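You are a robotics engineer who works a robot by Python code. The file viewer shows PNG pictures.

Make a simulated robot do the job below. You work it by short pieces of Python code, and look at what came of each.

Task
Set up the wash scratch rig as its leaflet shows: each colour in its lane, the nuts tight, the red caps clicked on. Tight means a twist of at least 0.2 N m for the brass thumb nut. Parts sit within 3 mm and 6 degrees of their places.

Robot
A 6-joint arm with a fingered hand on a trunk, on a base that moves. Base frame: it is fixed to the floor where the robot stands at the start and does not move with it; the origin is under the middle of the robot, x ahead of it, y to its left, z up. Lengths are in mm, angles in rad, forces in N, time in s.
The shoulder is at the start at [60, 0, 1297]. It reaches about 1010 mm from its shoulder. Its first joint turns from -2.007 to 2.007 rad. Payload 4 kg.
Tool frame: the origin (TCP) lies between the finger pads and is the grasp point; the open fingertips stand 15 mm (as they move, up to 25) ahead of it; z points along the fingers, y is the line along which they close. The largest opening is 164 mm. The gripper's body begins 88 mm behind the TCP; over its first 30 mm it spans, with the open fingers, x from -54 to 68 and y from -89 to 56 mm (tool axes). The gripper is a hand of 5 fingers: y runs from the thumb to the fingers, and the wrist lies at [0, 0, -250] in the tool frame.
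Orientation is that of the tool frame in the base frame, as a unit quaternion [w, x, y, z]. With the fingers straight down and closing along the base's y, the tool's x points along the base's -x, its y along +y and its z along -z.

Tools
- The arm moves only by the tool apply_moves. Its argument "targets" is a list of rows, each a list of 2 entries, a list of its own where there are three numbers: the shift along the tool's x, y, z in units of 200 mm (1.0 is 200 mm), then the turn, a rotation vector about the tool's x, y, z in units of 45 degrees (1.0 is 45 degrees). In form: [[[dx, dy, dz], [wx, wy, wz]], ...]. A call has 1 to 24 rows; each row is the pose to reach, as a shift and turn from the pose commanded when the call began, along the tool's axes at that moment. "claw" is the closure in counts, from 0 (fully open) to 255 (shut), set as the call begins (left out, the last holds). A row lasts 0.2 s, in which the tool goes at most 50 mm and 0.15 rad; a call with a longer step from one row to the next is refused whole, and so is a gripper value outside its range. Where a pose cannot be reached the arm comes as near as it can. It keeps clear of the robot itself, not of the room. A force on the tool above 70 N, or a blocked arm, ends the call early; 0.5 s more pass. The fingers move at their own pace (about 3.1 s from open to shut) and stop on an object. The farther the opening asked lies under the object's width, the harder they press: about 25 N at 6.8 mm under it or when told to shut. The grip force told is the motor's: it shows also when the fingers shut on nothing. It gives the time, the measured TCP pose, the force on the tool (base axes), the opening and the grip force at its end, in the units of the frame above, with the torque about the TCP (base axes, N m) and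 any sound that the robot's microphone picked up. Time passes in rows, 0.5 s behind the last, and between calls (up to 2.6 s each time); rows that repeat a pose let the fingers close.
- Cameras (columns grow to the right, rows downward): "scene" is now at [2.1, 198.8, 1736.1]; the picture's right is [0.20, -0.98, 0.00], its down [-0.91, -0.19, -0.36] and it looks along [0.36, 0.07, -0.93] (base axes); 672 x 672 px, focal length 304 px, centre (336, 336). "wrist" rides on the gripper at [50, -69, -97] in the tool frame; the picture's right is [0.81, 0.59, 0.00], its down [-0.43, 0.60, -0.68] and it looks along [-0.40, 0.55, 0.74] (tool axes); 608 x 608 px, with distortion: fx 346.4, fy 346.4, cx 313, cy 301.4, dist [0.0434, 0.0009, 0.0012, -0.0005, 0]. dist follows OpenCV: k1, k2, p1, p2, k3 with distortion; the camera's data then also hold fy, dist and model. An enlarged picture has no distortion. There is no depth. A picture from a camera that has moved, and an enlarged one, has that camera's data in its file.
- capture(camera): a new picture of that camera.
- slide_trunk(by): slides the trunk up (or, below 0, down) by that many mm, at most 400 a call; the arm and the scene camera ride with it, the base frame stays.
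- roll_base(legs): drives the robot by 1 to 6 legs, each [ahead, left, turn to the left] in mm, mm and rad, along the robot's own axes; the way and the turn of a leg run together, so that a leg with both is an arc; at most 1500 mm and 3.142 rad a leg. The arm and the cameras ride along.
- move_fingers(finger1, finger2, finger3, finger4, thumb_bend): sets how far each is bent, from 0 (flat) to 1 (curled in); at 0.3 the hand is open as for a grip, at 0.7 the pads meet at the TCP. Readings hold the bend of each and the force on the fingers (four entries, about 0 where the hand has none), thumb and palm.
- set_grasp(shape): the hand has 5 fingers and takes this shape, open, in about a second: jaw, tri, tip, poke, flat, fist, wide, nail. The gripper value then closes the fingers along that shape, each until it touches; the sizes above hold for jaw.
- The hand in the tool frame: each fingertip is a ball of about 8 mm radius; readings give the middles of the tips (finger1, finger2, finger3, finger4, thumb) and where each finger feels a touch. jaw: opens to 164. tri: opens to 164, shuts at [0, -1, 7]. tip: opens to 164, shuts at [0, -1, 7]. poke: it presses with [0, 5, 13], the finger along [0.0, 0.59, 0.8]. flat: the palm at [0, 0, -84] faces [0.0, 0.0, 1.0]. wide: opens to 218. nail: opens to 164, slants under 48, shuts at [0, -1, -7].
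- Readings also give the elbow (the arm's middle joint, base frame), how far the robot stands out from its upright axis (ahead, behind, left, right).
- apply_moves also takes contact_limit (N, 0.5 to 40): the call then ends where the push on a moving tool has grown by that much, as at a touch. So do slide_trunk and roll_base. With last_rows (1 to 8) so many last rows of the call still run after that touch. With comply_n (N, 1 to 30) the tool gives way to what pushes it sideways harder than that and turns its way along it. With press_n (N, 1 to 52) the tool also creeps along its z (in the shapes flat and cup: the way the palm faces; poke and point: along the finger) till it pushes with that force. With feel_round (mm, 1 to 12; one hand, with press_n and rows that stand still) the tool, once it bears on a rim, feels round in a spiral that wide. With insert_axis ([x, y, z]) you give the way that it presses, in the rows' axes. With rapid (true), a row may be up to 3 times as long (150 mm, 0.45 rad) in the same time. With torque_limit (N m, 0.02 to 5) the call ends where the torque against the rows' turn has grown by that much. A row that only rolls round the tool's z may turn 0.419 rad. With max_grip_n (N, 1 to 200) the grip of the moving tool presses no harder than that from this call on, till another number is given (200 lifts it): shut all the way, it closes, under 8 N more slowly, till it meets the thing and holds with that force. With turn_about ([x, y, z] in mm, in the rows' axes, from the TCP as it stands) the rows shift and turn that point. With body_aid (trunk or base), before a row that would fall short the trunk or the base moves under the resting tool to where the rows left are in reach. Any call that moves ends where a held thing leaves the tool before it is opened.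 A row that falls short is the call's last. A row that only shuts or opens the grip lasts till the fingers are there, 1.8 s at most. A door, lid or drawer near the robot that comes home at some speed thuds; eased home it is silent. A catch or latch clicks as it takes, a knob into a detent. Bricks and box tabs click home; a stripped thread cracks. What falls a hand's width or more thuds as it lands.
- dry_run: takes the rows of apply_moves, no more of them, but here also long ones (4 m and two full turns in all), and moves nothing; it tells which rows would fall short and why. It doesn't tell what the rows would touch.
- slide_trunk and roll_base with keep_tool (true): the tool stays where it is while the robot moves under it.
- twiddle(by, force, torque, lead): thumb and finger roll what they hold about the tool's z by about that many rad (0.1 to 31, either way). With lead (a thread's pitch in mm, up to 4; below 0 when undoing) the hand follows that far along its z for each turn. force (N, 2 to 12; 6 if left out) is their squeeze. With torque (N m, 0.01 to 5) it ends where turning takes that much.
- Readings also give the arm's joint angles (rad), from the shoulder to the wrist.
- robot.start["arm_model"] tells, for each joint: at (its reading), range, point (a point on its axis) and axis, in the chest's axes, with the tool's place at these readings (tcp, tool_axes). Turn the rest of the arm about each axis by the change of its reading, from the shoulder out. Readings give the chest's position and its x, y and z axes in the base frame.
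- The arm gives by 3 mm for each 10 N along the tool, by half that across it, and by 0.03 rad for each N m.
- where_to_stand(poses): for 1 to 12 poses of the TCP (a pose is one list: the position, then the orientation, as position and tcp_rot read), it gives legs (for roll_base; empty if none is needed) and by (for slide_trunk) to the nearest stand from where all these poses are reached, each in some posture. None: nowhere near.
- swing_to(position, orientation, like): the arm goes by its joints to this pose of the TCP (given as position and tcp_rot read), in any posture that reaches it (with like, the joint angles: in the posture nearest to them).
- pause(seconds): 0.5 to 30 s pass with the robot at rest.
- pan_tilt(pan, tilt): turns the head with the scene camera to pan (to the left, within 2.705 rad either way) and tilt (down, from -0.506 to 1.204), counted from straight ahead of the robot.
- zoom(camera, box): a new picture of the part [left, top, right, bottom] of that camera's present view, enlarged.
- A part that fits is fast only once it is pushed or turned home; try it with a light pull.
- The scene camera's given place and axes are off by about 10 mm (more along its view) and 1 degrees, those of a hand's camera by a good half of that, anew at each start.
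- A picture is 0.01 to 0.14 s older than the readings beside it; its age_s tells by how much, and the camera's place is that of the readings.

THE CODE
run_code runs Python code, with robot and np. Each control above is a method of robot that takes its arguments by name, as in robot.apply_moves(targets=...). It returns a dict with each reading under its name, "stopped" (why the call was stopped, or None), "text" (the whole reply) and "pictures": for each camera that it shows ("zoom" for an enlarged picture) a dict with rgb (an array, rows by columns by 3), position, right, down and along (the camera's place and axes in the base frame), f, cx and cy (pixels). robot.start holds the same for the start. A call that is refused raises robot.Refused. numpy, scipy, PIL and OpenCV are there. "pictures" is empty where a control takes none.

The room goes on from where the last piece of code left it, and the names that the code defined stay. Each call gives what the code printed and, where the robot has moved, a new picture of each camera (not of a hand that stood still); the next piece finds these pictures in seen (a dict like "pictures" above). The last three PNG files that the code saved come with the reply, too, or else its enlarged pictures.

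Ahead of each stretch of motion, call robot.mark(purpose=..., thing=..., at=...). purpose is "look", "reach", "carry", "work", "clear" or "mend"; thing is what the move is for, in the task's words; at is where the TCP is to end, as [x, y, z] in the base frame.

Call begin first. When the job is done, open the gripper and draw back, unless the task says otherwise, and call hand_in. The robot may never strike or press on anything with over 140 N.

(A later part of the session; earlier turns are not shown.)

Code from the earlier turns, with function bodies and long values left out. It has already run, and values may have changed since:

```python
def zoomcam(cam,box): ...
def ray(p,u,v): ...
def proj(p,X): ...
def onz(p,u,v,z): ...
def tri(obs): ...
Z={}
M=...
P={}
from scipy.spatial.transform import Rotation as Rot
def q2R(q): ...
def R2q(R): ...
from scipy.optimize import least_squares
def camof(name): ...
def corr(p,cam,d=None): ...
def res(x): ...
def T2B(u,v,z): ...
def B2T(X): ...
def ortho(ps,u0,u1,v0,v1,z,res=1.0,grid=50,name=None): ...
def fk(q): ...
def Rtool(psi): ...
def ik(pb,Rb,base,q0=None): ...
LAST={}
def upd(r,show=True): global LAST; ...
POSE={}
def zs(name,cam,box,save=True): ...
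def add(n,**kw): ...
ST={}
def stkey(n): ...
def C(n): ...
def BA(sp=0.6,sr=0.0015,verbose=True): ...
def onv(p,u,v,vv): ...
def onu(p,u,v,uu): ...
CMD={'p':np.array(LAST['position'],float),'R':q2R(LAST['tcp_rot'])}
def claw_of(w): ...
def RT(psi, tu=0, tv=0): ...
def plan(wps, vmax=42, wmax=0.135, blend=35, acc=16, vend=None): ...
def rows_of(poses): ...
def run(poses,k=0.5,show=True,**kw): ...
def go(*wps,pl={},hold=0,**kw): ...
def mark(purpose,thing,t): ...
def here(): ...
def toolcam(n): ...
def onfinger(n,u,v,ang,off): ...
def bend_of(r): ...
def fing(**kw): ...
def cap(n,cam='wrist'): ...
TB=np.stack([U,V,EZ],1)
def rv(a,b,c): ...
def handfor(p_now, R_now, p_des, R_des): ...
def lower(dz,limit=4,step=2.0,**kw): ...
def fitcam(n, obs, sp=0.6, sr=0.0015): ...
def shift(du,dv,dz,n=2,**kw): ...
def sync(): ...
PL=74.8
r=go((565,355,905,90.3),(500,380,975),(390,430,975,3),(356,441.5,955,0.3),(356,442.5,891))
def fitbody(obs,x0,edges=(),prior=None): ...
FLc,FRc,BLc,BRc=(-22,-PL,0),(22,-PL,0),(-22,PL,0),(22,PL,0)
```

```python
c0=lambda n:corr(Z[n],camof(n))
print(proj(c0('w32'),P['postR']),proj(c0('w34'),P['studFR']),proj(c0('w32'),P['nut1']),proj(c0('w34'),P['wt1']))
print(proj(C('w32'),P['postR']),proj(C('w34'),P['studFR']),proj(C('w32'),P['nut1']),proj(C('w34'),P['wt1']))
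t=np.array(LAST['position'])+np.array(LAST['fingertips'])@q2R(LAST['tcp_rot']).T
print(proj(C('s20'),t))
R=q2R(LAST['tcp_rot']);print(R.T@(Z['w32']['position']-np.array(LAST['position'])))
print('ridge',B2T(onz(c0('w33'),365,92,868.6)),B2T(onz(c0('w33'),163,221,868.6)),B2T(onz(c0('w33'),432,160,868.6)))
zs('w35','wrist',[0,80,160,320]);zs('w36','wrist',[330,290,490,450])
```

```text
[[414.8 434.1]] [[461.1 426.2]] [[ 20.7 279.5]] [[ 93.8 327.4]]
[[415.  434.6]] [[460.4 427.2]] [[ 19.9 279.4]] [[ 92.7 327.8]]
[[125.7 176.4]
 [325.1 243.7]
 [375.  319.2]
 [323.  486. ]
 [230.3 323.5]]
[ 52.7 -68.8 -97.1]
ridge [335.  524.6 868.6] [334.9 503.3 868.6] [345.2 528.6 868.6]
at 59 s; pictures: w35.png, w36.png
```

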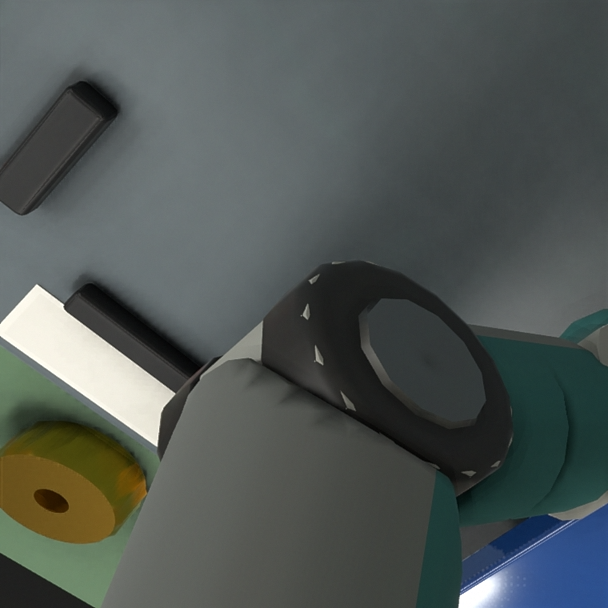

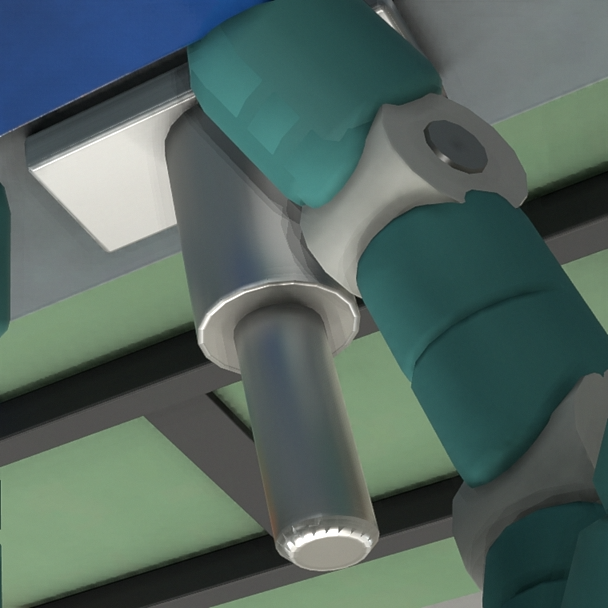

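```python
for k in M: M[k]=[o for o in M[k] if o[0] not in('w27','w28','w29','w32')]
add('w28',lk4=(385,119),lk3=(465,370));add('w29',studBL=(372,492));add('w36',postR=(328,549));add('w35',nut1=(51,501))
ST.clear()
BA(verbose=['studFR','postR','studBR','lb1','lb2','postL','studFL','studBL'])
for n in Z:
    if n[0]=='s' and n in POSE and POSE[n].get('time',0)>5: print(n,Z[n]['position'],np.round(Z[n]['along'],4).tolist())
for n in Z:
    if n[0]=='w' and n in POSE and 'tcp_rot' in POSE[n] and 'dist' in Z[n]:
        R=q2R(POSE[n]['tcp_rot']);print(n,R.T@(Z[n]['position']-np.array(POSE[n]['position'])),np.round(R.T@Z[n]['along'],4).tolist())
pp,RR=fitbody([('w33',422,148,BLc),('w33',388,123,(-22,PL,-7)),('w34',272,285,FRc),('s20',414,398,FRc)],[360,450,885,0,0,0],
  edges=[('w33',272,606,FRc,BRc),('w33',474,507,FRc,BRc),('w33',468,330,BLc,BRc),('w34',110,192,FLc,FRc),('w33',2,371,(-22,-PL,-7),(-22,PL,-7)),('s20',346,421,FLc,FRc)])
print('ridge',B2T(onz(C('w33'),365,92,868.6)),B2T(onz(C('w33'),163,221,868.6)),B2T(onz(C('w33'),432,160,868.6)))
```

```text
cost 117.9 n 615 scene [ 1.   6.4 -2.7] [-0.74, -0.01, 0.81] wrist [ 0.2 -1.   1.7] [0.21, 0.74, -0.65] sd [0.4 0.9 0.9]
  st s [-0.   0.  -0.7] [0.02, -0.0, -0.01]
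  st s [ 0.  -0.2  0.2] [-0.0, 0.01, -0.01]
  st s [ 0.  -0.   0.1] [-0.0, 0.0, 0.04]
  st s [-0.1  0.1  0.1] [-0.02, -0.02, -0.01]
  st s [ 0.1 -0.   0.2] [-0.0, 0.01, -0.01]
  st s [-0.   0.1 -0.1] [0.0, 0.0, 0.01]
  st w [ 0.2  0.5 -0.3] [-0.02, -0.01, 0.02]
  st w [ 0.2 -0.7 -0.4] [0.05, -0.01, 0.07]
  st w [-0.2 -0.1  0.3] [-0.01, -0.03, -0.01]
  st w [-0.1  0.   0.9] [0.0, 0.0, -0.03]
  st w [ 0.3 -0.1 -0.1] [0.03, 0.0, 0.04]
  st w [-0.2  0.6 -0.1] [-0.1, 0.01, -0.06]
  st w [-0.1 -0.2  0.1] [0.02, 0.05, -0.05]
postR [409.4 452.8 924. ] [0.4 0.5 1.2] [1.2 0.8 1.1 0.8 0.4]
studFR [409.3 390.5 896.8] [0.4 0.4 1.2] [0.4 0.3 0.3 0.4 0.6 1.2]
studBR [408.8 514.4 896.6] [0.5 0.6 1.3] [0.8 0.4 0.1 1.1]
lb1 [377.3 356.2 864.6] [0.4 0.4 1.3] [1.  1.6 0.2 2.3 0.3]
lb2 [341.6 356.2 864.7] [0.4 0.4 1.3] [0.2 0.8 0.6 1.2]
studFL [100.1 388.4 896.7] [0.6 0.6 1.3] [1.  1.7 1.  0.9 0.3]
postL [ 99.1 450.9 924.1] [0.7 0.7 1.2] [0.4 0.5 1.8 1.  1.1 0.5]
studBL [ 99.3 512.5 896.7] [0.7 0.7 1.3] [0.7 0.9 0.3 0.1]
s8 [  22.3 -117.3 1656.3] [0.4425, 0.223, -0.8686]
s9 [  22.3 -117.3 1656.3] [0.4425, 0.223, -0.8686]
s10 [  22.3 -117.3 1656.3] [0.4425, 0.223, -0.8686]
s11 [  22.3 -117.3 1656.3] [0.4425, 0.223, -0.8686]
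s12 [  22.4 -117.3 1656.4] [0.4426, 0.2229, -0.8686]
s13 [  23.4 -118.3 1656.5] [0.4421, 0.2235, -0.8687]
s14 [  22.3 -116.1 1656.3] [0.4426, 0.2223, -0.8687]
s15 [  22.3 -116.6 1656.3] [0.4427, 0.2225, -0.8686]
s16 [  23.9 -117.6 1656.5] [0.4418, 0.2231, -0.8689]
s17 [  22.4 -116.2 1656.3] [0.4427, 0.2223, -0.8687]
s18 [  23.8 -118.  1656.5] [0.4419, 0.2233, -0.8688]
s19 [  23.8 -118.  1656.5] [0.4419, 0.2233, -0.8688]
s20 [  23.  -116.6 1656.4] [0.4423, 0.2226, -0.8688]
w9 [ 50.5 -67.2 -97. ] [-0.3965, 0.5458, 0.7382]
w13 [ 50.5 -67.2 -97. ] [-0.3961, 0.5456, 0.7385]
w16 [ 49.6 -68.1 -98.3] [-0.3988, 0.5454, 0.7373]
w17 [ 48.4 -68.7 -97.4] [-0.3974, 0.547, 0.7367]
w20 [ 51.1 -68.5 -97.3] [-0.3996, 0.5452, 0.7369]
w25 [ 48.2 -68.9 -97.5] [-0.397, 0.5483, 0.7361]
w26 [ 49.9 -68.7 -98.3] [-0.3999, 0.5492, 0.7338]
w27 [ 48.6 -70.2 -97.4] [-0.3944, 0.5514, 0.7352]
w30 [ 50.6 -70.5 -97.9] [-0.3979, 0.5477, 0.736]
w31 [ 50.3 -69.6 -98. ] [-0.3971, 0.549, 0.7354]
w32 [ 52.7 -68.8 -97.1] [-0.4006, 0.5481, 0.7344]
  res [ 0.1 -0.9  0.5  0.5 -1.4  1.1  2.1 -0.1  1.3  0.7  1.3  0.5 -1.5 -4.7] 
  pose [359.3 448.2 882.2] [-0.12, 4.02, 1.15]
ridge [334.8 523.6 868.6] [334.8 502.5 868.6] [345.  527.6 868.6]
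at 59 s; pictures: none, as the robot has not moved
```

```python
def camR(p):
    Rc=np.stack([p['right'],p['down'],p['along']],1).astype(float);a,_,b=np.linalg.svd(Rc);return a@b
HE=[]
for n in Z:
    if n[0]=='w' and n in POSE and 'tcp_rot' in POSE[n] and 'dist' in Z[n]:
        R=q2R(POSE[n]['tcp_rot']);HE.append((R.T@(Z[n]['position']-np.array(POSE[n]['position'])),R.T@camR(Z[n])))
def handpose(learn=True):
    p=robot.capture(camera='wrist')['pictures']['wrist']
    if learn and LAST.get('time')!=handpose.t:
        R=q2R(LAST['tcp_rot']);HE.append((R.T@(p['position']-np.array(LAST['position'])),R.T@camR(p)));handpose.t=LAST.get('time')
    t=np.mean([h[0] for h in HE],0);Rm=Rot.from_matrix(np.array([h[1] for h in HE])).mean().as_matrix()
    R=camR(p)@Rm.T;return np.array(p['position'])-R@t,R
handpose.t=LAST['time']
def sync(show=True):
    CMD['p'],CMD['R']=handpose()
    if show:
        y=B2T(CMD['R'][:,1]);print('  true',B2T(CMD['p']),'psi %.2f'%np.degrees(np.arctan2(y[1],y[0])),'tilt',np.round(np.degrees(B2T(CMD['R'][:,2])[:2]),2).tolist())
sync()
h,Rh=handfor(pp,RR,(359.1,452.3,874.6),rv(0,0.3,0.37));print(h)
r=go((h[0],h[1],h[2]+3,Rh),(*h,Rh),pl=dict(vmax=4,blend=2),k=0);sync()
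cap('w37');zs('w38','wrist',[400,50,560,260]);zs('w39','wrist',[150,290,330,470]);zs('s21','scene',[300,250,390,340]);print(r['fingertips'])
```

```text
true [354.2 442.3 891.5] psi 0.42 tilt [-0.18, -0.17]
[353.3 446.5 883.5]
  off by [ 0.2 -2.2  0.5] [ 0.3 -0.3  0.3]
t=59.7 T [353.5 444.3 884. ] psi -0.1 tilt [3.8 0.3] F [ 0.6 -0.5  1.2] Tq [-0.06, -0.08, 0.05] w 76.4 g 6.0 ff [0.0, 2.8, 4.8, 0.1, 5.2, 0.0] stop: None 
  | ['touch: [-, [21.7, 26.6, 10.2], [-24.9, 29.0, 15.4], -, [-0.5, -18.3, 6.5]]', "joints allow a turn about the tool's z of: [1.396, -4.363]"]
  true [354.3 444.4 883.8] psi -0.21 tilt [3.85, 0.17]
[[91.0, -29.2, 4.2], [22.4, 33.0, 10.6], [-22.6, 32.9, 11.4], [-91.0, -28.8, 3.6], [0.3, -24.2, 6.3]]
at 60 s; pictures: scene, wrist, w38.png, w39.png, s21.png
```

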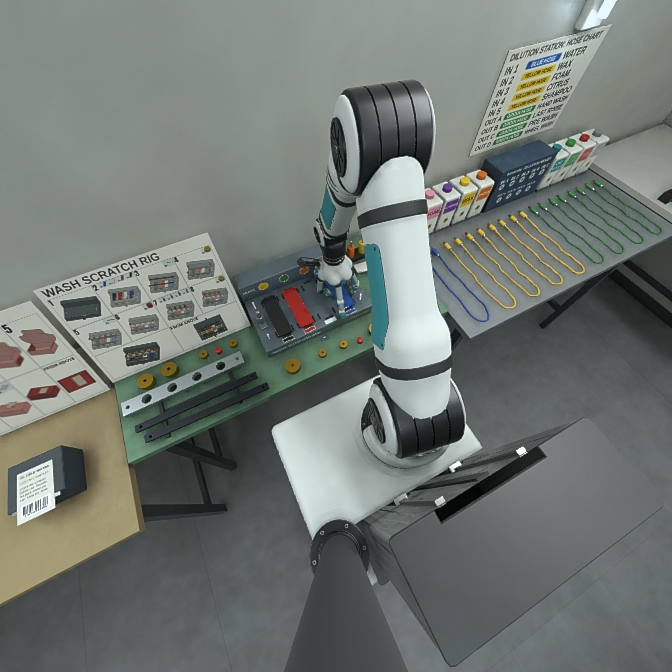

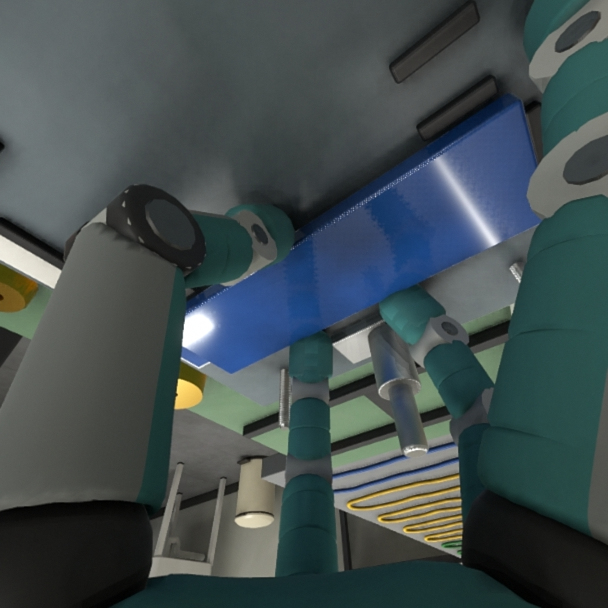

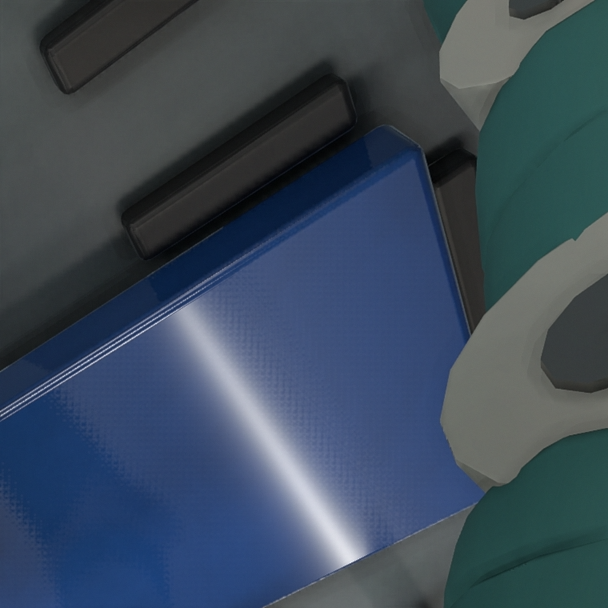

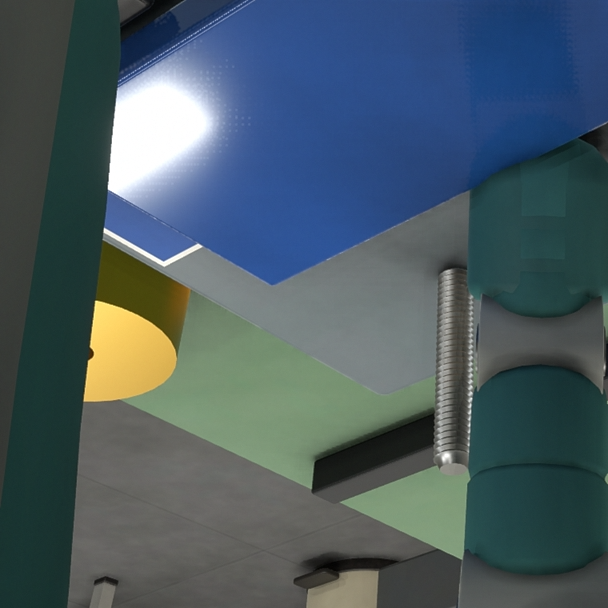

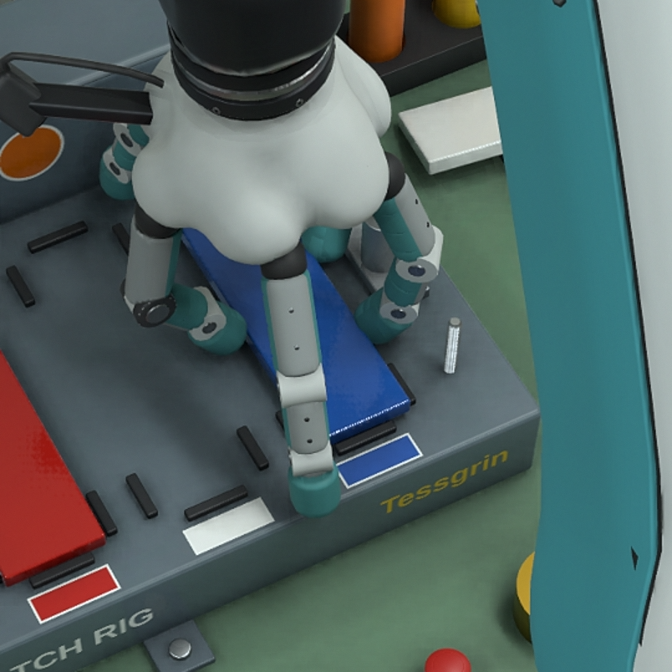

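```python
r=shift(-1.0,2.1,0,n=1);sync()
cap('w37');zs('w38','wrist',[400,50,560,260]);zs('w39','wrist',[150,290,330,470]);zs('s21','scene',[300,250,390,340]);print(r['fingertips'])
```

```text
off by [ 2.  -0.9  0.3] [0.1 0.1 0.1]
t=60.2 T [355.3 445.5 884.1] psi -0.1 tilt [3.7 0.3] F [ 0.1 -1.7  2. ] Tq [-0.04, 0.02, 0.0] w 76.2 g 3.5 ff [0.0, 2.0, 1.3, 0.0, 3.8, 0.1] stop: None 
  | ['touch: [-, [22.1, 24.9, 10.2], [-22.9, 24.8, 10.3], -, [-0.9, -23.6, 12.0]]', "joints allow a turn about the tool's z of: [1.396, -4.363]"]
  true [354.5 447.1 882.9] psi -0.11 tilt [3.69, 0.16]
[[91.0, -29.2, 4.2], [22.2, 30.7, 9.5], [-22.4, 32.1, 10.9], [-91.0, -28.8, 3.6], [-0.3, -26.7, 8.2]]
at 60 s; pictures: scene, wrist, w38.png, w39.png, s21.png
```

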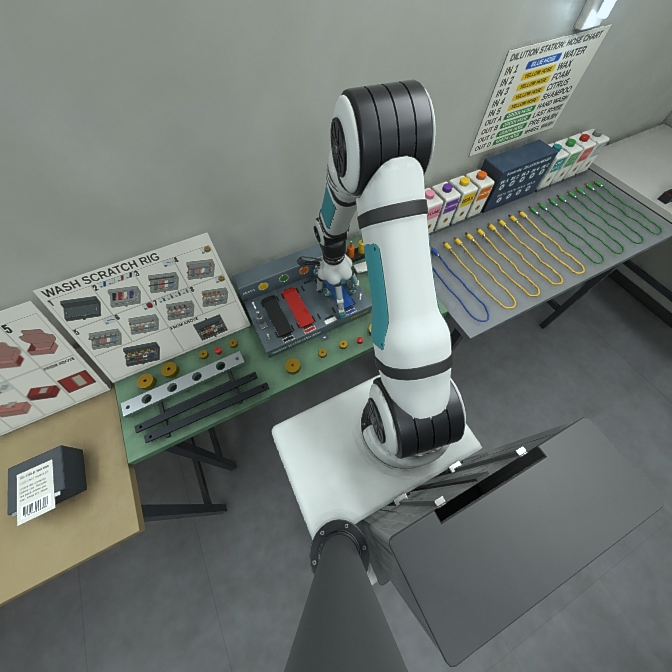

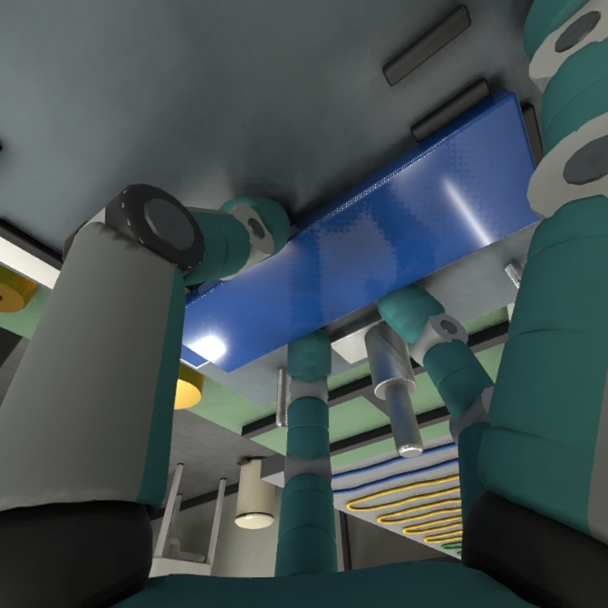

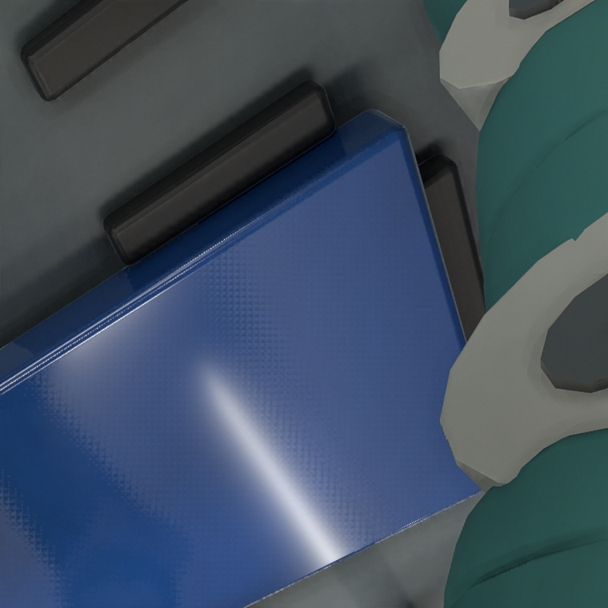

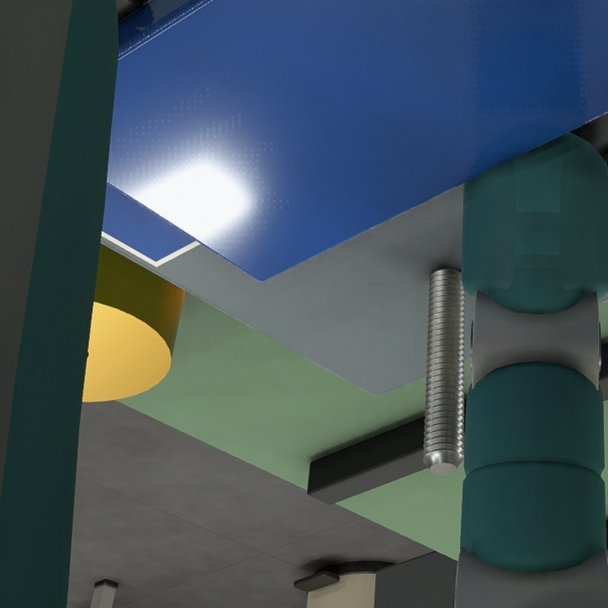

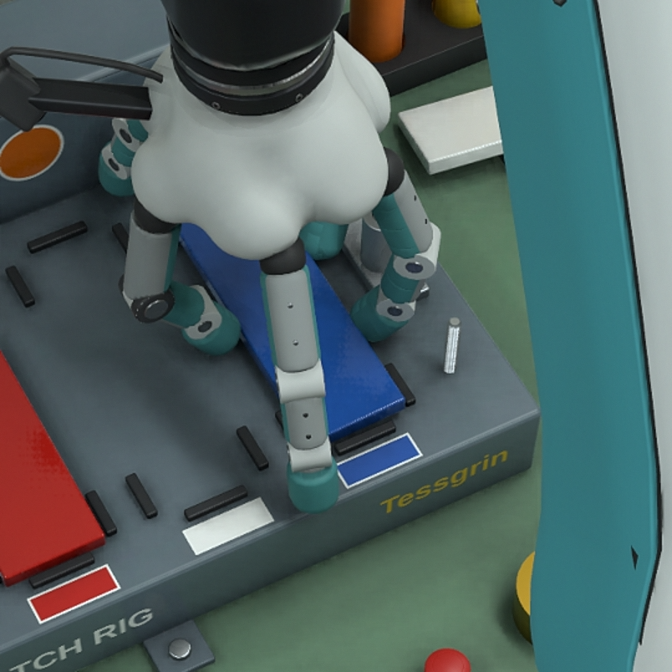

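```python
fitcam('w37',[('w39','studFR',443,468),('w39','lb1',158,266),('w37','postR',410.5,451)])
pp,RR=fitbody([('w38',406,127,BLc),('w38',376,107,(-22,PL,-7)),('w39',263,281,FRc),('s21',404,401,FRc)],[360,450,885,0,0,0],
  edges=[('w38',246,606,FRc,BRc),('w38',480,491,FRc,BRc),('w38',464,335,BLc,BRc),('w39',108,184,FLc,FRc),('w38',2,347,(-22,-PL,-7),(-22,PL,-7))])
print('ridge',B2T(onz(C('w38'),336,127,868)),B2T(onz(C('w38'),128,265,868)),B2T(onz(C('w38'),427,190,868)))
```

```text
cam [-0.4  0.2 -0.6] [-0.02, -0.07, -0.04] [ 0.9 -1.1 -1.6  1.2  0.9  0.1]
  res [ 0.4 -0.4 -1.5 -0.7 -1.2 -0.4  1.1 -0.2  0.1  0.1  0.9  0.5 -2.6] 
  pose [357.6 452.8 874.2] [0.22, -1.76, 0.66]
ridge [333.9 523.6 868. ] [334.3 502.4 868. ] [345.  529.5 868. ]
at 60 s; pictures: none, as the robot has not moved
```

```python
mark('clear','blue panel',(353,442,950))
r=fing(finger2=bend_of(41.5),finger3=bend_of(41.5),thumb_bend=bend_of(33))
cap('w37');zs('w38','wrist',[400,50,560,260]);zs('w39','wrist',[150,290,330,470]);zs('s21','scene',[300,250,390,340]);
```

```text
t=61.5 T [354.2 447.2 883.5] psi -0.1 tilt [3.7 0.3] F [-0.1  0.   0.4] Tq [0.02, 0.0, 0.03] w 76.3 g 0.5 ff [0.1, 0.0, 0.0, 0.1, 0.4, 0.0] stop: None 
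  tips [[91.0, -29.2, 4.2], [25.5, 34.0, 8.7], [-26.8, 36.0, 8.4], [-91.0, -28.8, 3.6], [0.5, -36.0, 6.5]] [0.26, 0.53, 0.52, 0.26, 0.57] ['mean force: [0.18, -0.41, 0.14]', 'touch: [-, -, -, -, [-3.9, -39.2, 15.4]]']
at 61 s; pictures: scene, wrist, w38.png, w39.png, s21.png
```

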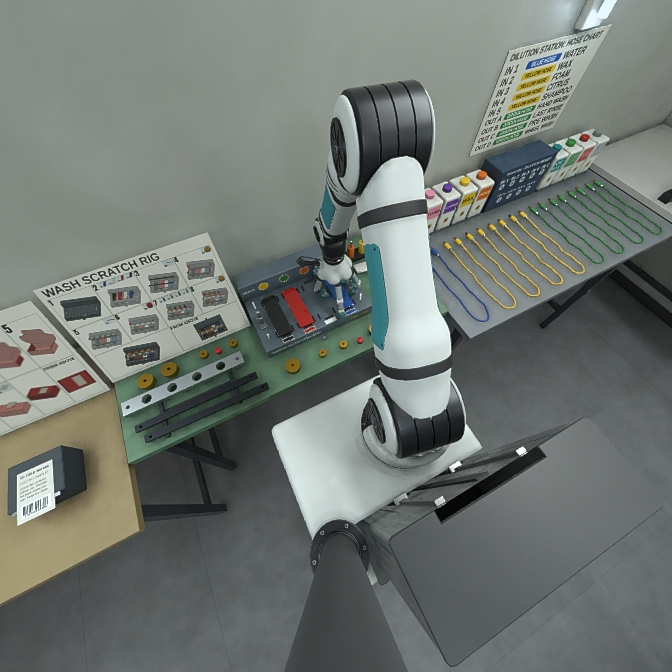

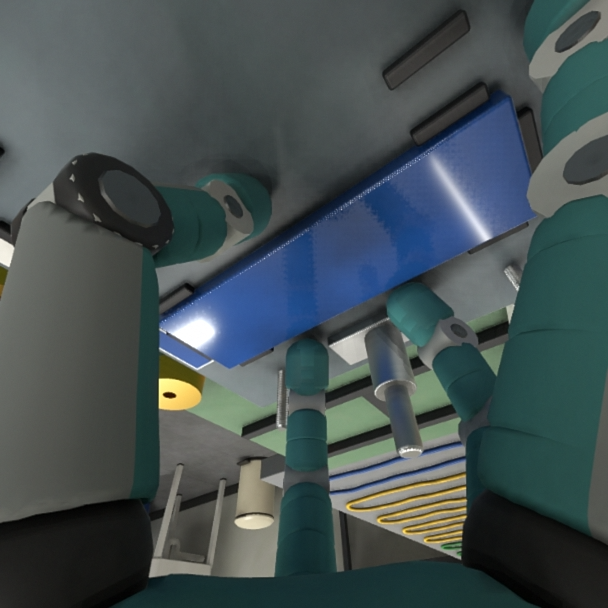

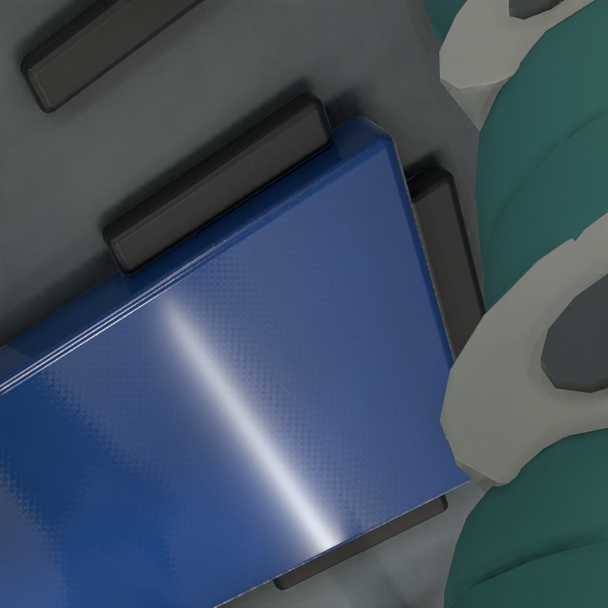

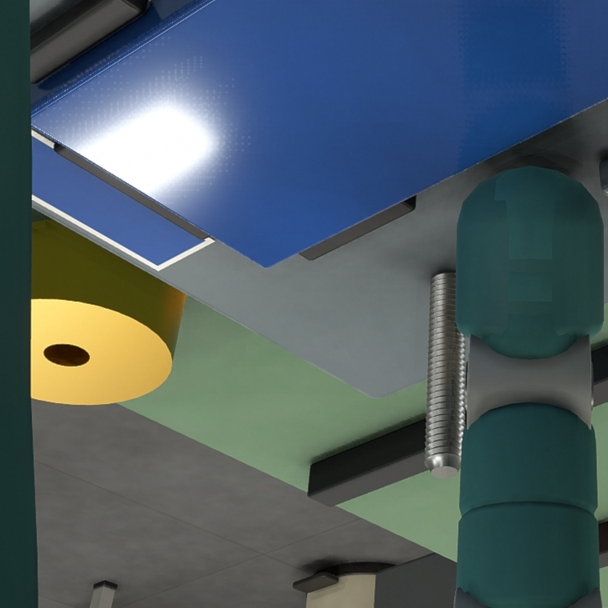

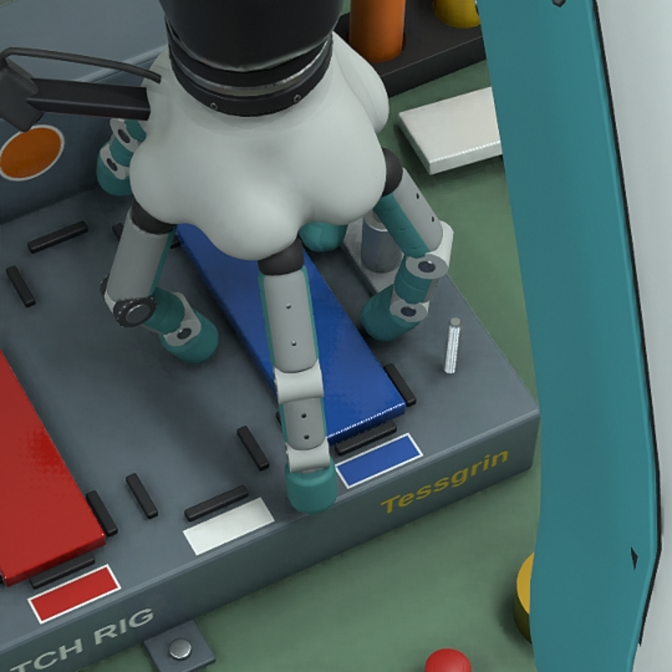

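```python
for k in('wh_fr','wh_fl','wh_bl','wh_br','ho','hy','hp','hg'):print(k,B2T(P[k]))
def fprof(r):
    # finger centre line (r,z) for a tip at radius r, z=7: two-parameter chain fitted to the pictures
    M0=np.array([50.,-92]);L=[52,34,21.4];tgt=np.array([r,7.])
    def ch(x):
        a=[x[0],x[0]-x[1],x[0]-1.45*x[1]];pts=[M0]
        for l,t in zip(L,a): pts.append(pts[-1]+l*np.array([np.sin(t),np.cos(t)]))
        return np.array(pts)
    return ch(least_squares(lambda x:ch(x)[-1]-tgt,[0.3,0.6],bounds=([-1,0],[1.5,2])).x)
for r_ in(15,20,25,30,40,50,65,90):print(r_,fprof(r_).ravel())
FANG={'f1':-18,'f2':54,'f3':126,'f4':-162,'th':-90}
def fpts(name,r,n=12):
    pr=fprof(r) if r<110 else np.array([[50,-92],[84,-52],[106,-27],[119,-11.]]);a=np.radians(FANG[name])
    q=np.concatenate([np.linspace(pr[i],pr[i+1],n) for i in range(3)]);return np.stack([q[:,0]*np.cos(a),q[:,0]*np.sin(a),q[:,1]],1)
def world(pts,h,R): return np.array(h)+B2T(pts@R.T)
Wc=np.mean([B2T(P[k]) for k in('wh_fr','wh_fl','wh_bl','wh_br')],0);print(Wc)
for hu in(539,541,543,545):
    h=(hu,Wc[1]-(hu-Wc[0])*0.155-1.5,838);R=RT(81.2);out=[]
    for f in('f2','f3'):
        X=world(fpts(f,43.5),h,R);X=X[X[:,2]<895]
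        out.append(min(np.min(np.linalg.norm(X[:,:2]-B2T(P[k])[:2],axis=1)) for k in('ho','hy','hp','hg'))-11.5)
    print(np.array(h),np.array(out),world(np.array([[91,-29,4.]]),h,R))
```

```text
wh_fr [616.  490.6 843.7]
wh_fl [468.5 512.3 837.9]
wh_bl [474.9 554.4 827.4]
wh_br [622.4 531.4 833.8]
ho [483.3 593.  903.3]
hy [531.5 593.3 903.3]
hp [579.1 593.6 903.3]
hg [627.6 594.7 903.3]
15 [ 50.  -92.   43.3 -40.4  27.7 -10.2  15.    7. ]
20 [ 50.  -92.   48.8 -40.   33.3  -9.7  20.    7. ]
25 [ 50.  -92.   53.5 -40.1  38.6  -9.5  25.    7. ]
30 [ 50.  -92.   57.6 -40.6  43.5  -9.6  30.    7. ]
40 [ 50.  -92.   64.5 -42.1  52.8 -10.2  40.    7. ]
50 [ 50.  -92.   70.1 -44.   61.3 -11.2  50.    7. ]
65 [ 50.  -92.   75.8 -46.8  72.7 -13.   65.    7. ]
90 [ 50.  -92.   74.5 -46.2  85.  -13.8  90.    7. ]
[545.4 522.2 835.7]
[539.  521.7 838. ] [14.6 14.1] [[444.6 506.9 834. ]]
[541.  521.4 838. ] [13. 15.] [[446.6 506.6 834. ]]
[543.  521.1 838. ] [11.5 16. ] [[448.6 506.3 834. ]]
[545.  520.8 838. ] [10.  17.1] [[450.6 506.  834. ]]
at 61 s; pictures: none, as the robot has not moved
```

```python
sync();h=here()
mark('reach','white panel',(541.5,521.3,838))
r=go((h[0]-1,h[1]-3,945,0),(430,450,975,30),(541.5,510,945,81.2),(541.5,519,868));sync()
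cap('w40');zs('s22','scene',[340,215,430,305]);print(r['fingertips'])
print(proj(C('w40'),[P[k] for k in('wh_fr','wh_fl','wh_bl','wh_br','hy','hp','hg')]))
```

```text
true [354.2 446.6 883.2] psi -0.18 tilt [3.69, 0.32]
  off by [ 1.6  1.3 -4.3] [-0.4  0.  -0.1]
t=65.6 T [543.1 520.3 863.7] psi 81.1 tilt [-0.  -0.4] F [-0.2  0.4  0.3] Tq [0.03, 0.01, 0.02] w 76.2 g 0.1 ff [0.0, 0.0, 0.0, 0.0, 0.0, 0.1] stop: None 
  | ["joints allow a turn about the tool's z of: [3.316, -2.618]"]
  true [542.3 520.6 865.2] psi 81.11 tilt [-0.1, -0.41]
[[91.0, -29.2, 4.2], [24.6, 33.9, 5.8], [-26.4, 34.1, 6.6], [-91.0, -28.8, 3.6], [0.3, -35.1, 8.0]]
[[150.7 313.5]
 [459.3  99.7]
 [487.9 192.2]
 [219.3 344.8]
 [465.9 456.7]
 [364.2 490.7]
 [288.8 517.9]]
at 66 s; pictures: scene, wrist, s22.png
```

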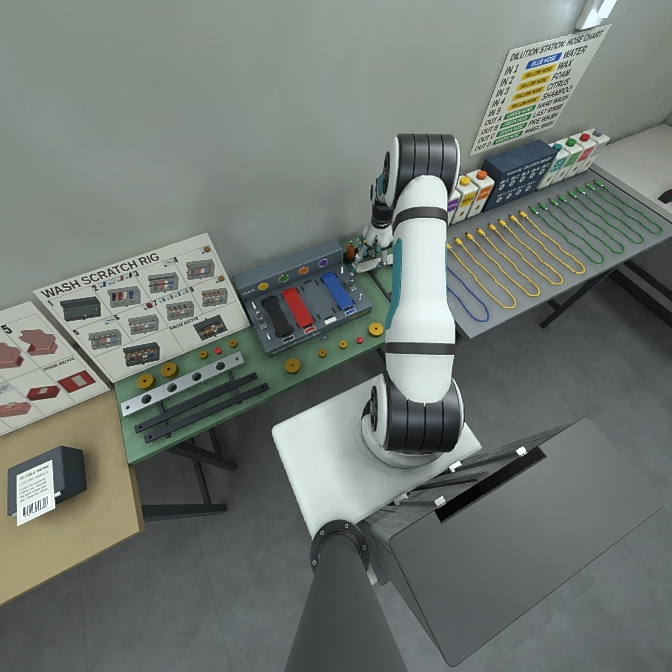

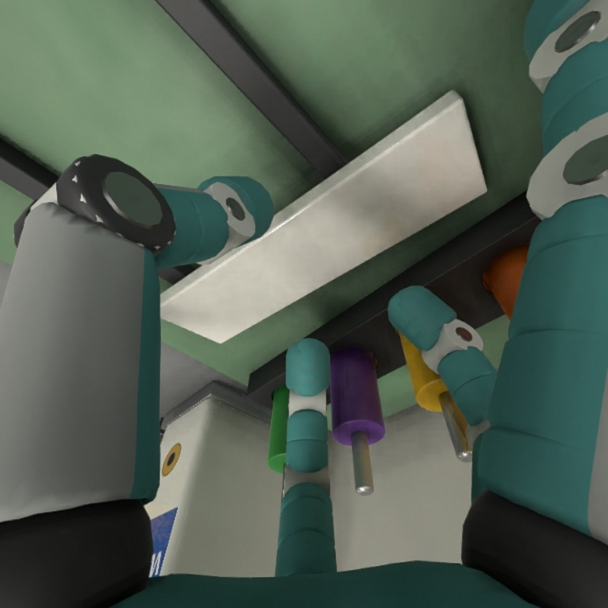

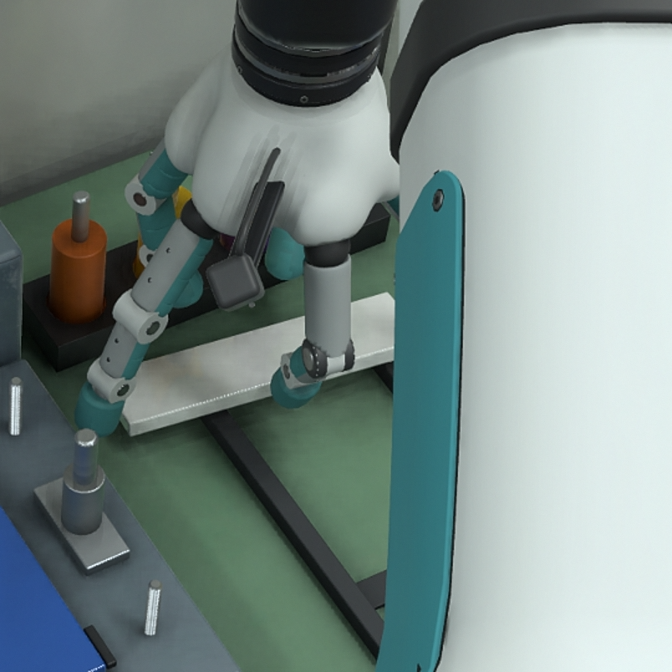

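```python
r=go((541.7,521.3,850,81.2),(541.7,521.3,838.5),pl=dict(vmax=12,vend=6,blend=5),contact_limit=4);sync()
if not r['stopped']:
    mark('work','white panel',(538,497,844))
    r=go((540.3,512,839),(538,497,844.5),pl=dict(vmax=6,blend=5),contact_limit=6);sync()
cap('w41');zs('w42','wrist',[380,60,560,280]);zs('s23','scene',[340,225,430,315]);print(r['fingertips'])
```

```text
t=67.6 T [538.8 519.9 839.9] psi 81.2 tilt [0. 0.] F [-1.  -4.   1.3] Tq [0.07, 0.04, 0.12] w 76.2 g 1.9 ff [0.0, 3.4, 0.0, 0.0, 0.1, 0.0] stop: stopped in row 3: the force on the tool changed by as much as was asked; the commanded pose now lies on the row's line, as far along as the tool got 
  | ['touch: [-, [30.0, 45.5, 1.5], -, -, -]', "joints allow a turn about the tool's z of: [3.316, -2.618]", "stopped in row 3: the force on the tool changed by as much as was asked; the commanded pose now lies on the row's line, as far along as the tool got"]
  true [539.4 520.6 841.8] psi 81.39 tilt [0.02, 0.12]
[[91.0, -29.2, 4.2], [24.1, 33.7, 5.8], [-26.4, 34.1, 6.6], [-91.0, -28.8, 3.6], [0.3, -35.1, 8.0]]
at 68 s; pictures: scene, wrist, w42.png, s23.png
```

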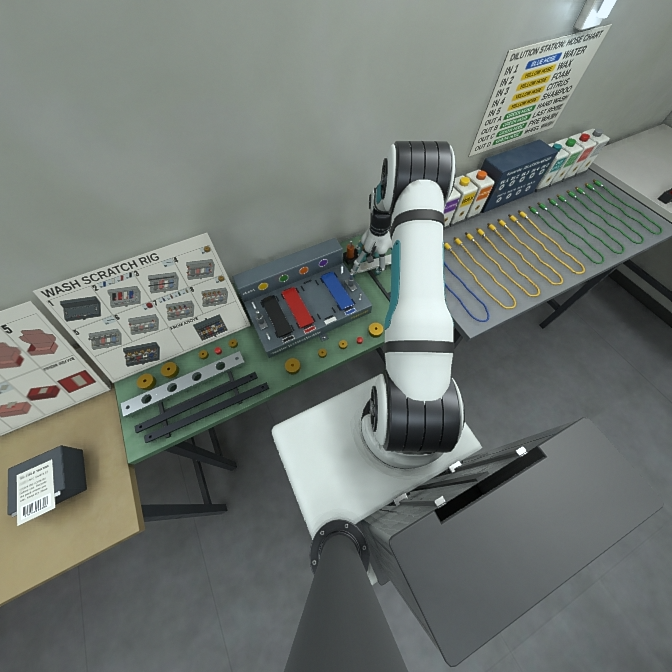

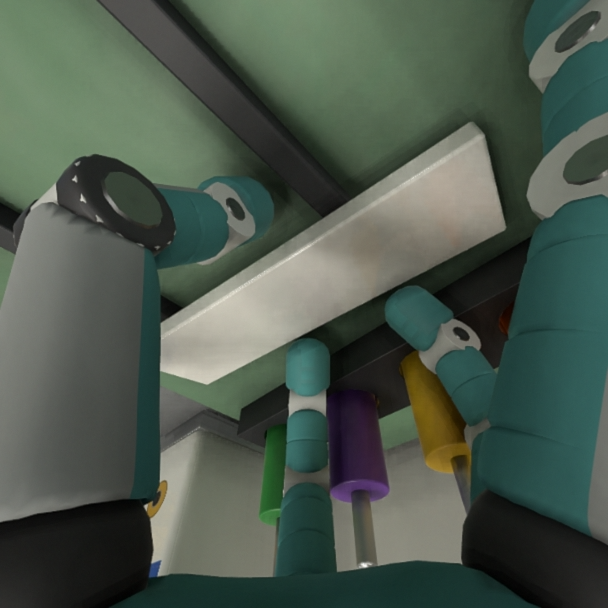

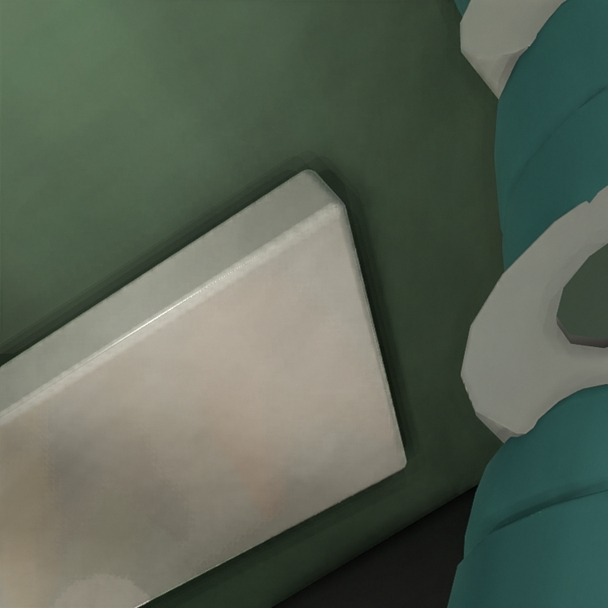

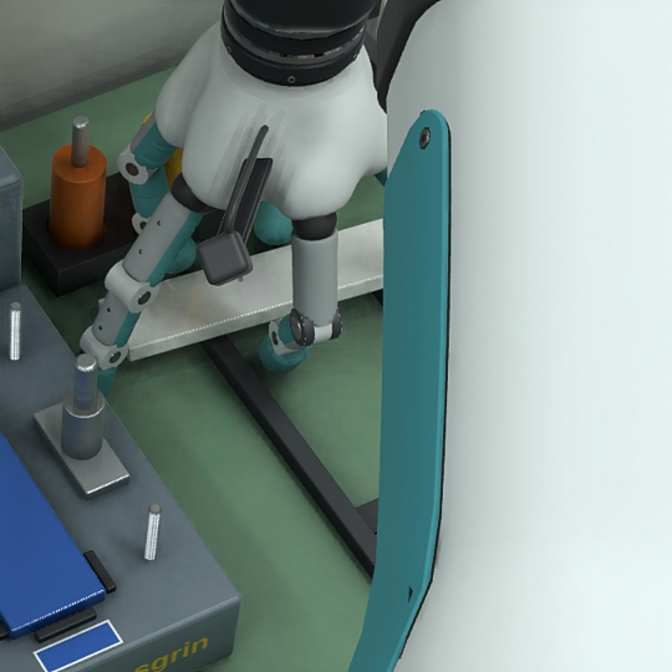

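```python
mark('work','white panel',(543,497,844))
r=go((540.5,516.5,838.8,81.4),(541.5,508,839.5),(543,497,844),pl=dict(vmax=5,blend=3),contact_limit=7);sync()
cap('w41');zs('w42','wrist',[380,60,560,280]);zs('s23','scene',[340,225,430,315]);print(r['fingertips'])
```

```text
off by [ 1.5  0.4 -2.7] [ 0.  -0.1 -0.3]
t=69.3 T [544.5 497.4 841.3] psi 81.1 tilt [0.1 0. ] F [-0.7 -0.2 -0.5] Tq [0.03, -0.02, 0.0] w 76.2 g 0.0 ff [0.1, 0.1, 0.0, 0.0, 0.0, 0.0] stop: None 
  | ["joints allow a turn about the tool's z of: [3.316, -2.618]"]
  true [543.9 497.6 841.7] psi 81.18 tilt [0.2, 0.11]
[[91.0, -29.2, 4.2], [26.2, 39.8, 7.6], [-26.4, 34.1, 6.6], [-91.0, -28.8, 3.6], [0.3, -35.1, 8.0]]
at 69 s; pictures: scene, wrist, w42.png, s23.png
```

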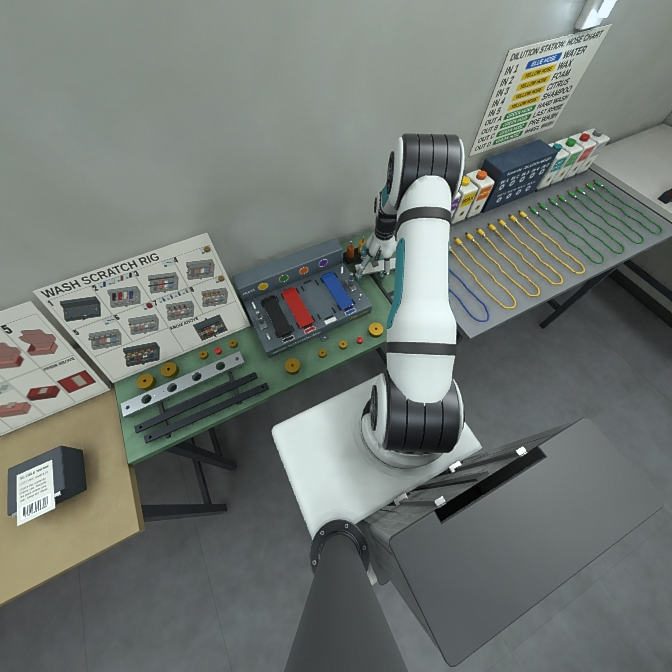

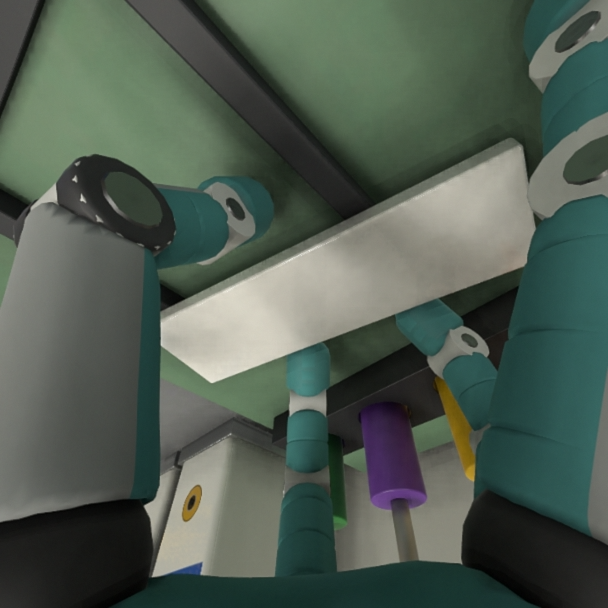

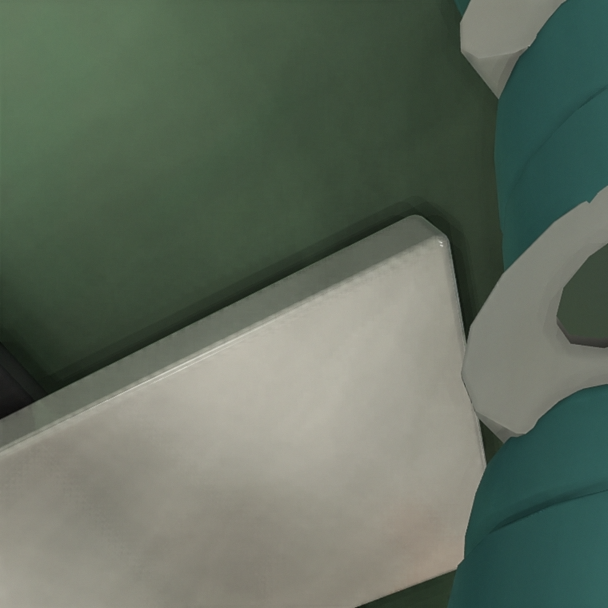

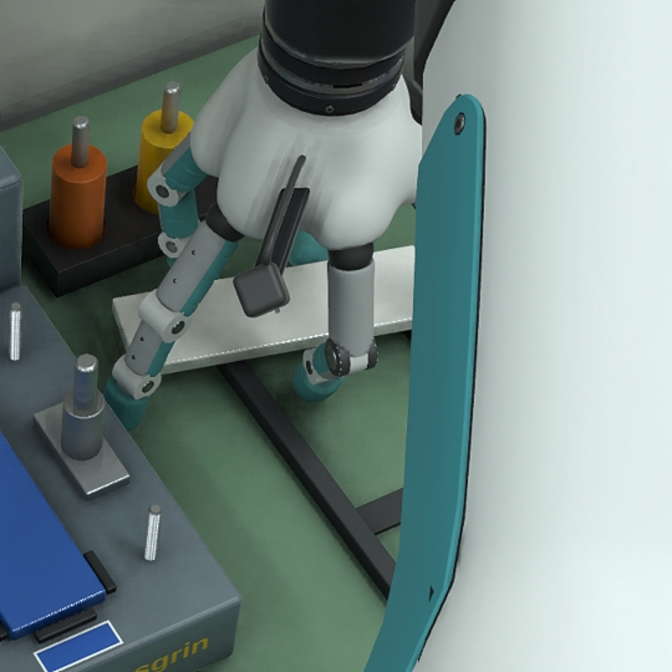

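```python
a,b=(-PL,-22,0),(PL,-22,0);c,d=(-PL,22,0),(PL,22,0)
pp,RR=fitbody([('w42',450,238,a),('w41',212,383,d),('s23',112,297,c)],[547,505,835.5,0,0,-0.25],
  edges=[('w42',358,606,c,d),('w42',456,570,c,d),('w42',484,462,a,c),('w41',163,345,b,d),('w42',2,421,(-PL,-22,-7),(PL,-22,-7)),('s23',412,245,c,d),('s23',410,315,a,b)])
yaw=np.degrees(np.arctan2(RR[1,0],RR[0,0]));tgt=pp+RR@[6.5,-0.5,0];print(yaw,tgt)
```

```text
res [-0.9  0.5 -0.1  0.1  0.4  2.4  0.2 -0.5  2.1 -1.6  1.1 -0.  -3.7] 
  pose [543.8 505.5 837.2] [-0.17, 0.12, -13.82]
-13.816986242035938 [550.  503.4 837.1]
at 69 s; pictures: none, as the robot has not moved
```

```python
pp,RR=fitbody([('w42',450,238,a),('w41',212,383,d),('s23',112,297,c)],[547,505,835.5,0,0,-0.25],
  edges=[('w42',358,606,c,d),('w42',456,570,c,d),('w42',484,462,a,c),('w41',163,345,b,d),('s23',412,245,c,d),('s23',410,315,a,b)],prior=lambda p,R:[(p[2]-835.6)*4,R[2,0]*500,R[2,1]*500])
yaw=np.degrees(np.arctan2(RR[1,0],RR[0,0]));tgt=pp+RR@[6.5,-1,0];print(yaw,tgt)
mark('reach','white panel',(tgt[0],tgt[1],845))
r=go((545,503,844.5),(tgt[0],tgt[1],845,90+yaw),pl=dict(vmax=6,blend=3));sync()
r=fing(finger2=bend_of(22),finger3=bend_of(22),thumb_bend=bend_of(23))
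```

```text
res [-0.8  2.   1.5 -0.5 -0.8  2.7 -0.5 -1.3  2.   0.   0.1 -3.7  2.7  0.2  0.5] 
  pose [543.7 506.2 836.3] [0.05, -0.04, -13.89]
-13.89164513732021 [549.7 503.7 836.3]
  off by [ 0.8 -1.1  1.6] [-0.1 -0.   0.1]
t=70.2 T [550.6 502.7 846.6] psi 76.2 tilt [ 0.  -0.1] F [ 0.4 -0.4  0. ] Tq [-0.02, 0.03, 0.0] w 76.2 g 0.1 ff [0.1, 0.0, 0.0, 0.1, 0.0, 0.1] stop: None 
  | ["joints allow a turn about the tool's z of: [3.316, -2.618]"]
  true [551.6 504.1 846.2] psi 76.15 tilt [0.1, -0.05]
t=71.4 T [550.6 502.7 846.7] psi 76.3 tilt [0.1 0. ] F [ 0.3 -0.  -0.1] Tq [-0.03, -0.03, -0.01] w 76.2 g 4.0 ff [0.0, 1.3, 1.8, 0.0, 3.3, 0.0] stop: None 
  tips [[91.0, -29.2, 4.2], [25.0, 34.2, 10.1], [-21.7, 32.9, 8.9], [-91.0, -28.8, 3.6], [0.3, -23.6, 6.2]] [0.26, 0.53, 0.54, 0.26, 0.62] ['mean force: [0.17, 0.16, -0.16]', 'touch: [-, [25.5, 28.7, 9.7], [-22.7, 27.7, 9.2], -, [0.6, -18.2, 7.3]]']
at 71 s; pictures: scene, wrist
```

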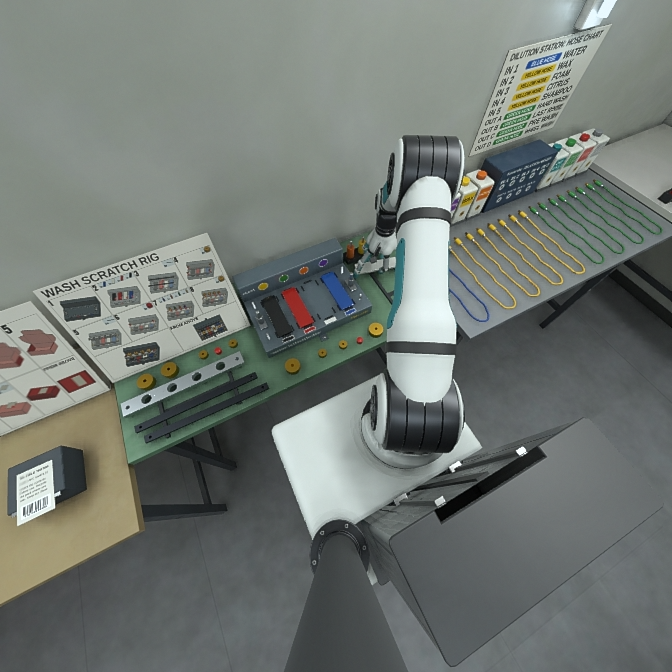

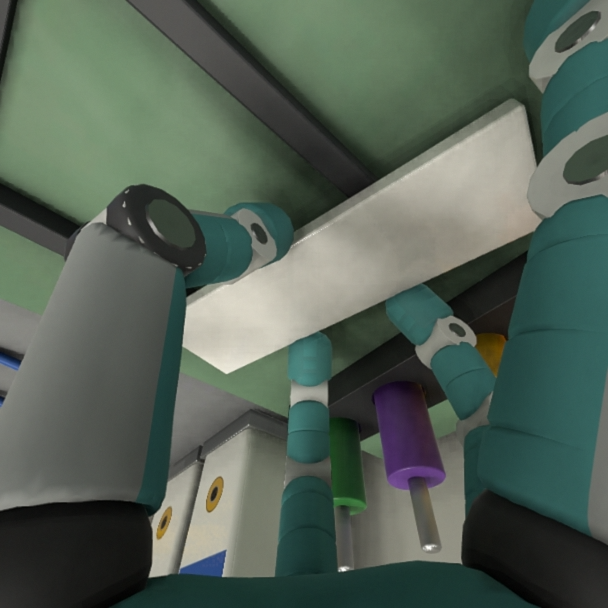

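```python
mark('carry','white panel',(284.5,445,883))
r=go((549,497,900,76),(500,450,975),(330,432,975,3),(285,441.5,955,0.3,3,0),(285,442.5,892),pl=dict(acc=10));sync()
cap('w43');zs('w44','wrist',[400,50,560,260]);zs('w45','wrist',[150,290,330,470]);zs('s24','scene',[280,258,370,348]);print(r['fingertips'])
```

```text
off by [ 0.2 -2.7  1.4] [ 0.1  0.1 -0.1]
t=75.8 T [285.2 439.8 893.4] psi 0.2 tilt [2.9 0.1] F [-0.1  0.  -0.4] Tq [-0.01, 0.02, -0.01] w 76.2 g 4.1 ff [0.0, 1.8, 1.8, 0.0, 3.6, 0.0] stop: None 
  | ['touch: [-, [24.2, 28.1, 9.3], [-23.9, 25.3, 10.1], -, [0.4, -18.1, 7.5]]', "joints allow a turn about the tool's z of: [1.396, -4.538]"]
  true [284.3 440.7 893. ] psi 0.20 tilt [2.75, 0.05]
[[91.0, -29.2, 4.2], [22.8, 34.4, 9.2], [-23.7, 33.3, 10.1], [-91.0, -28.8, 3.6], [0.3, -23.6, 6.2]]
at 76 s; pictures: scene, wrist, w44.png, w45.png, s24.png
```

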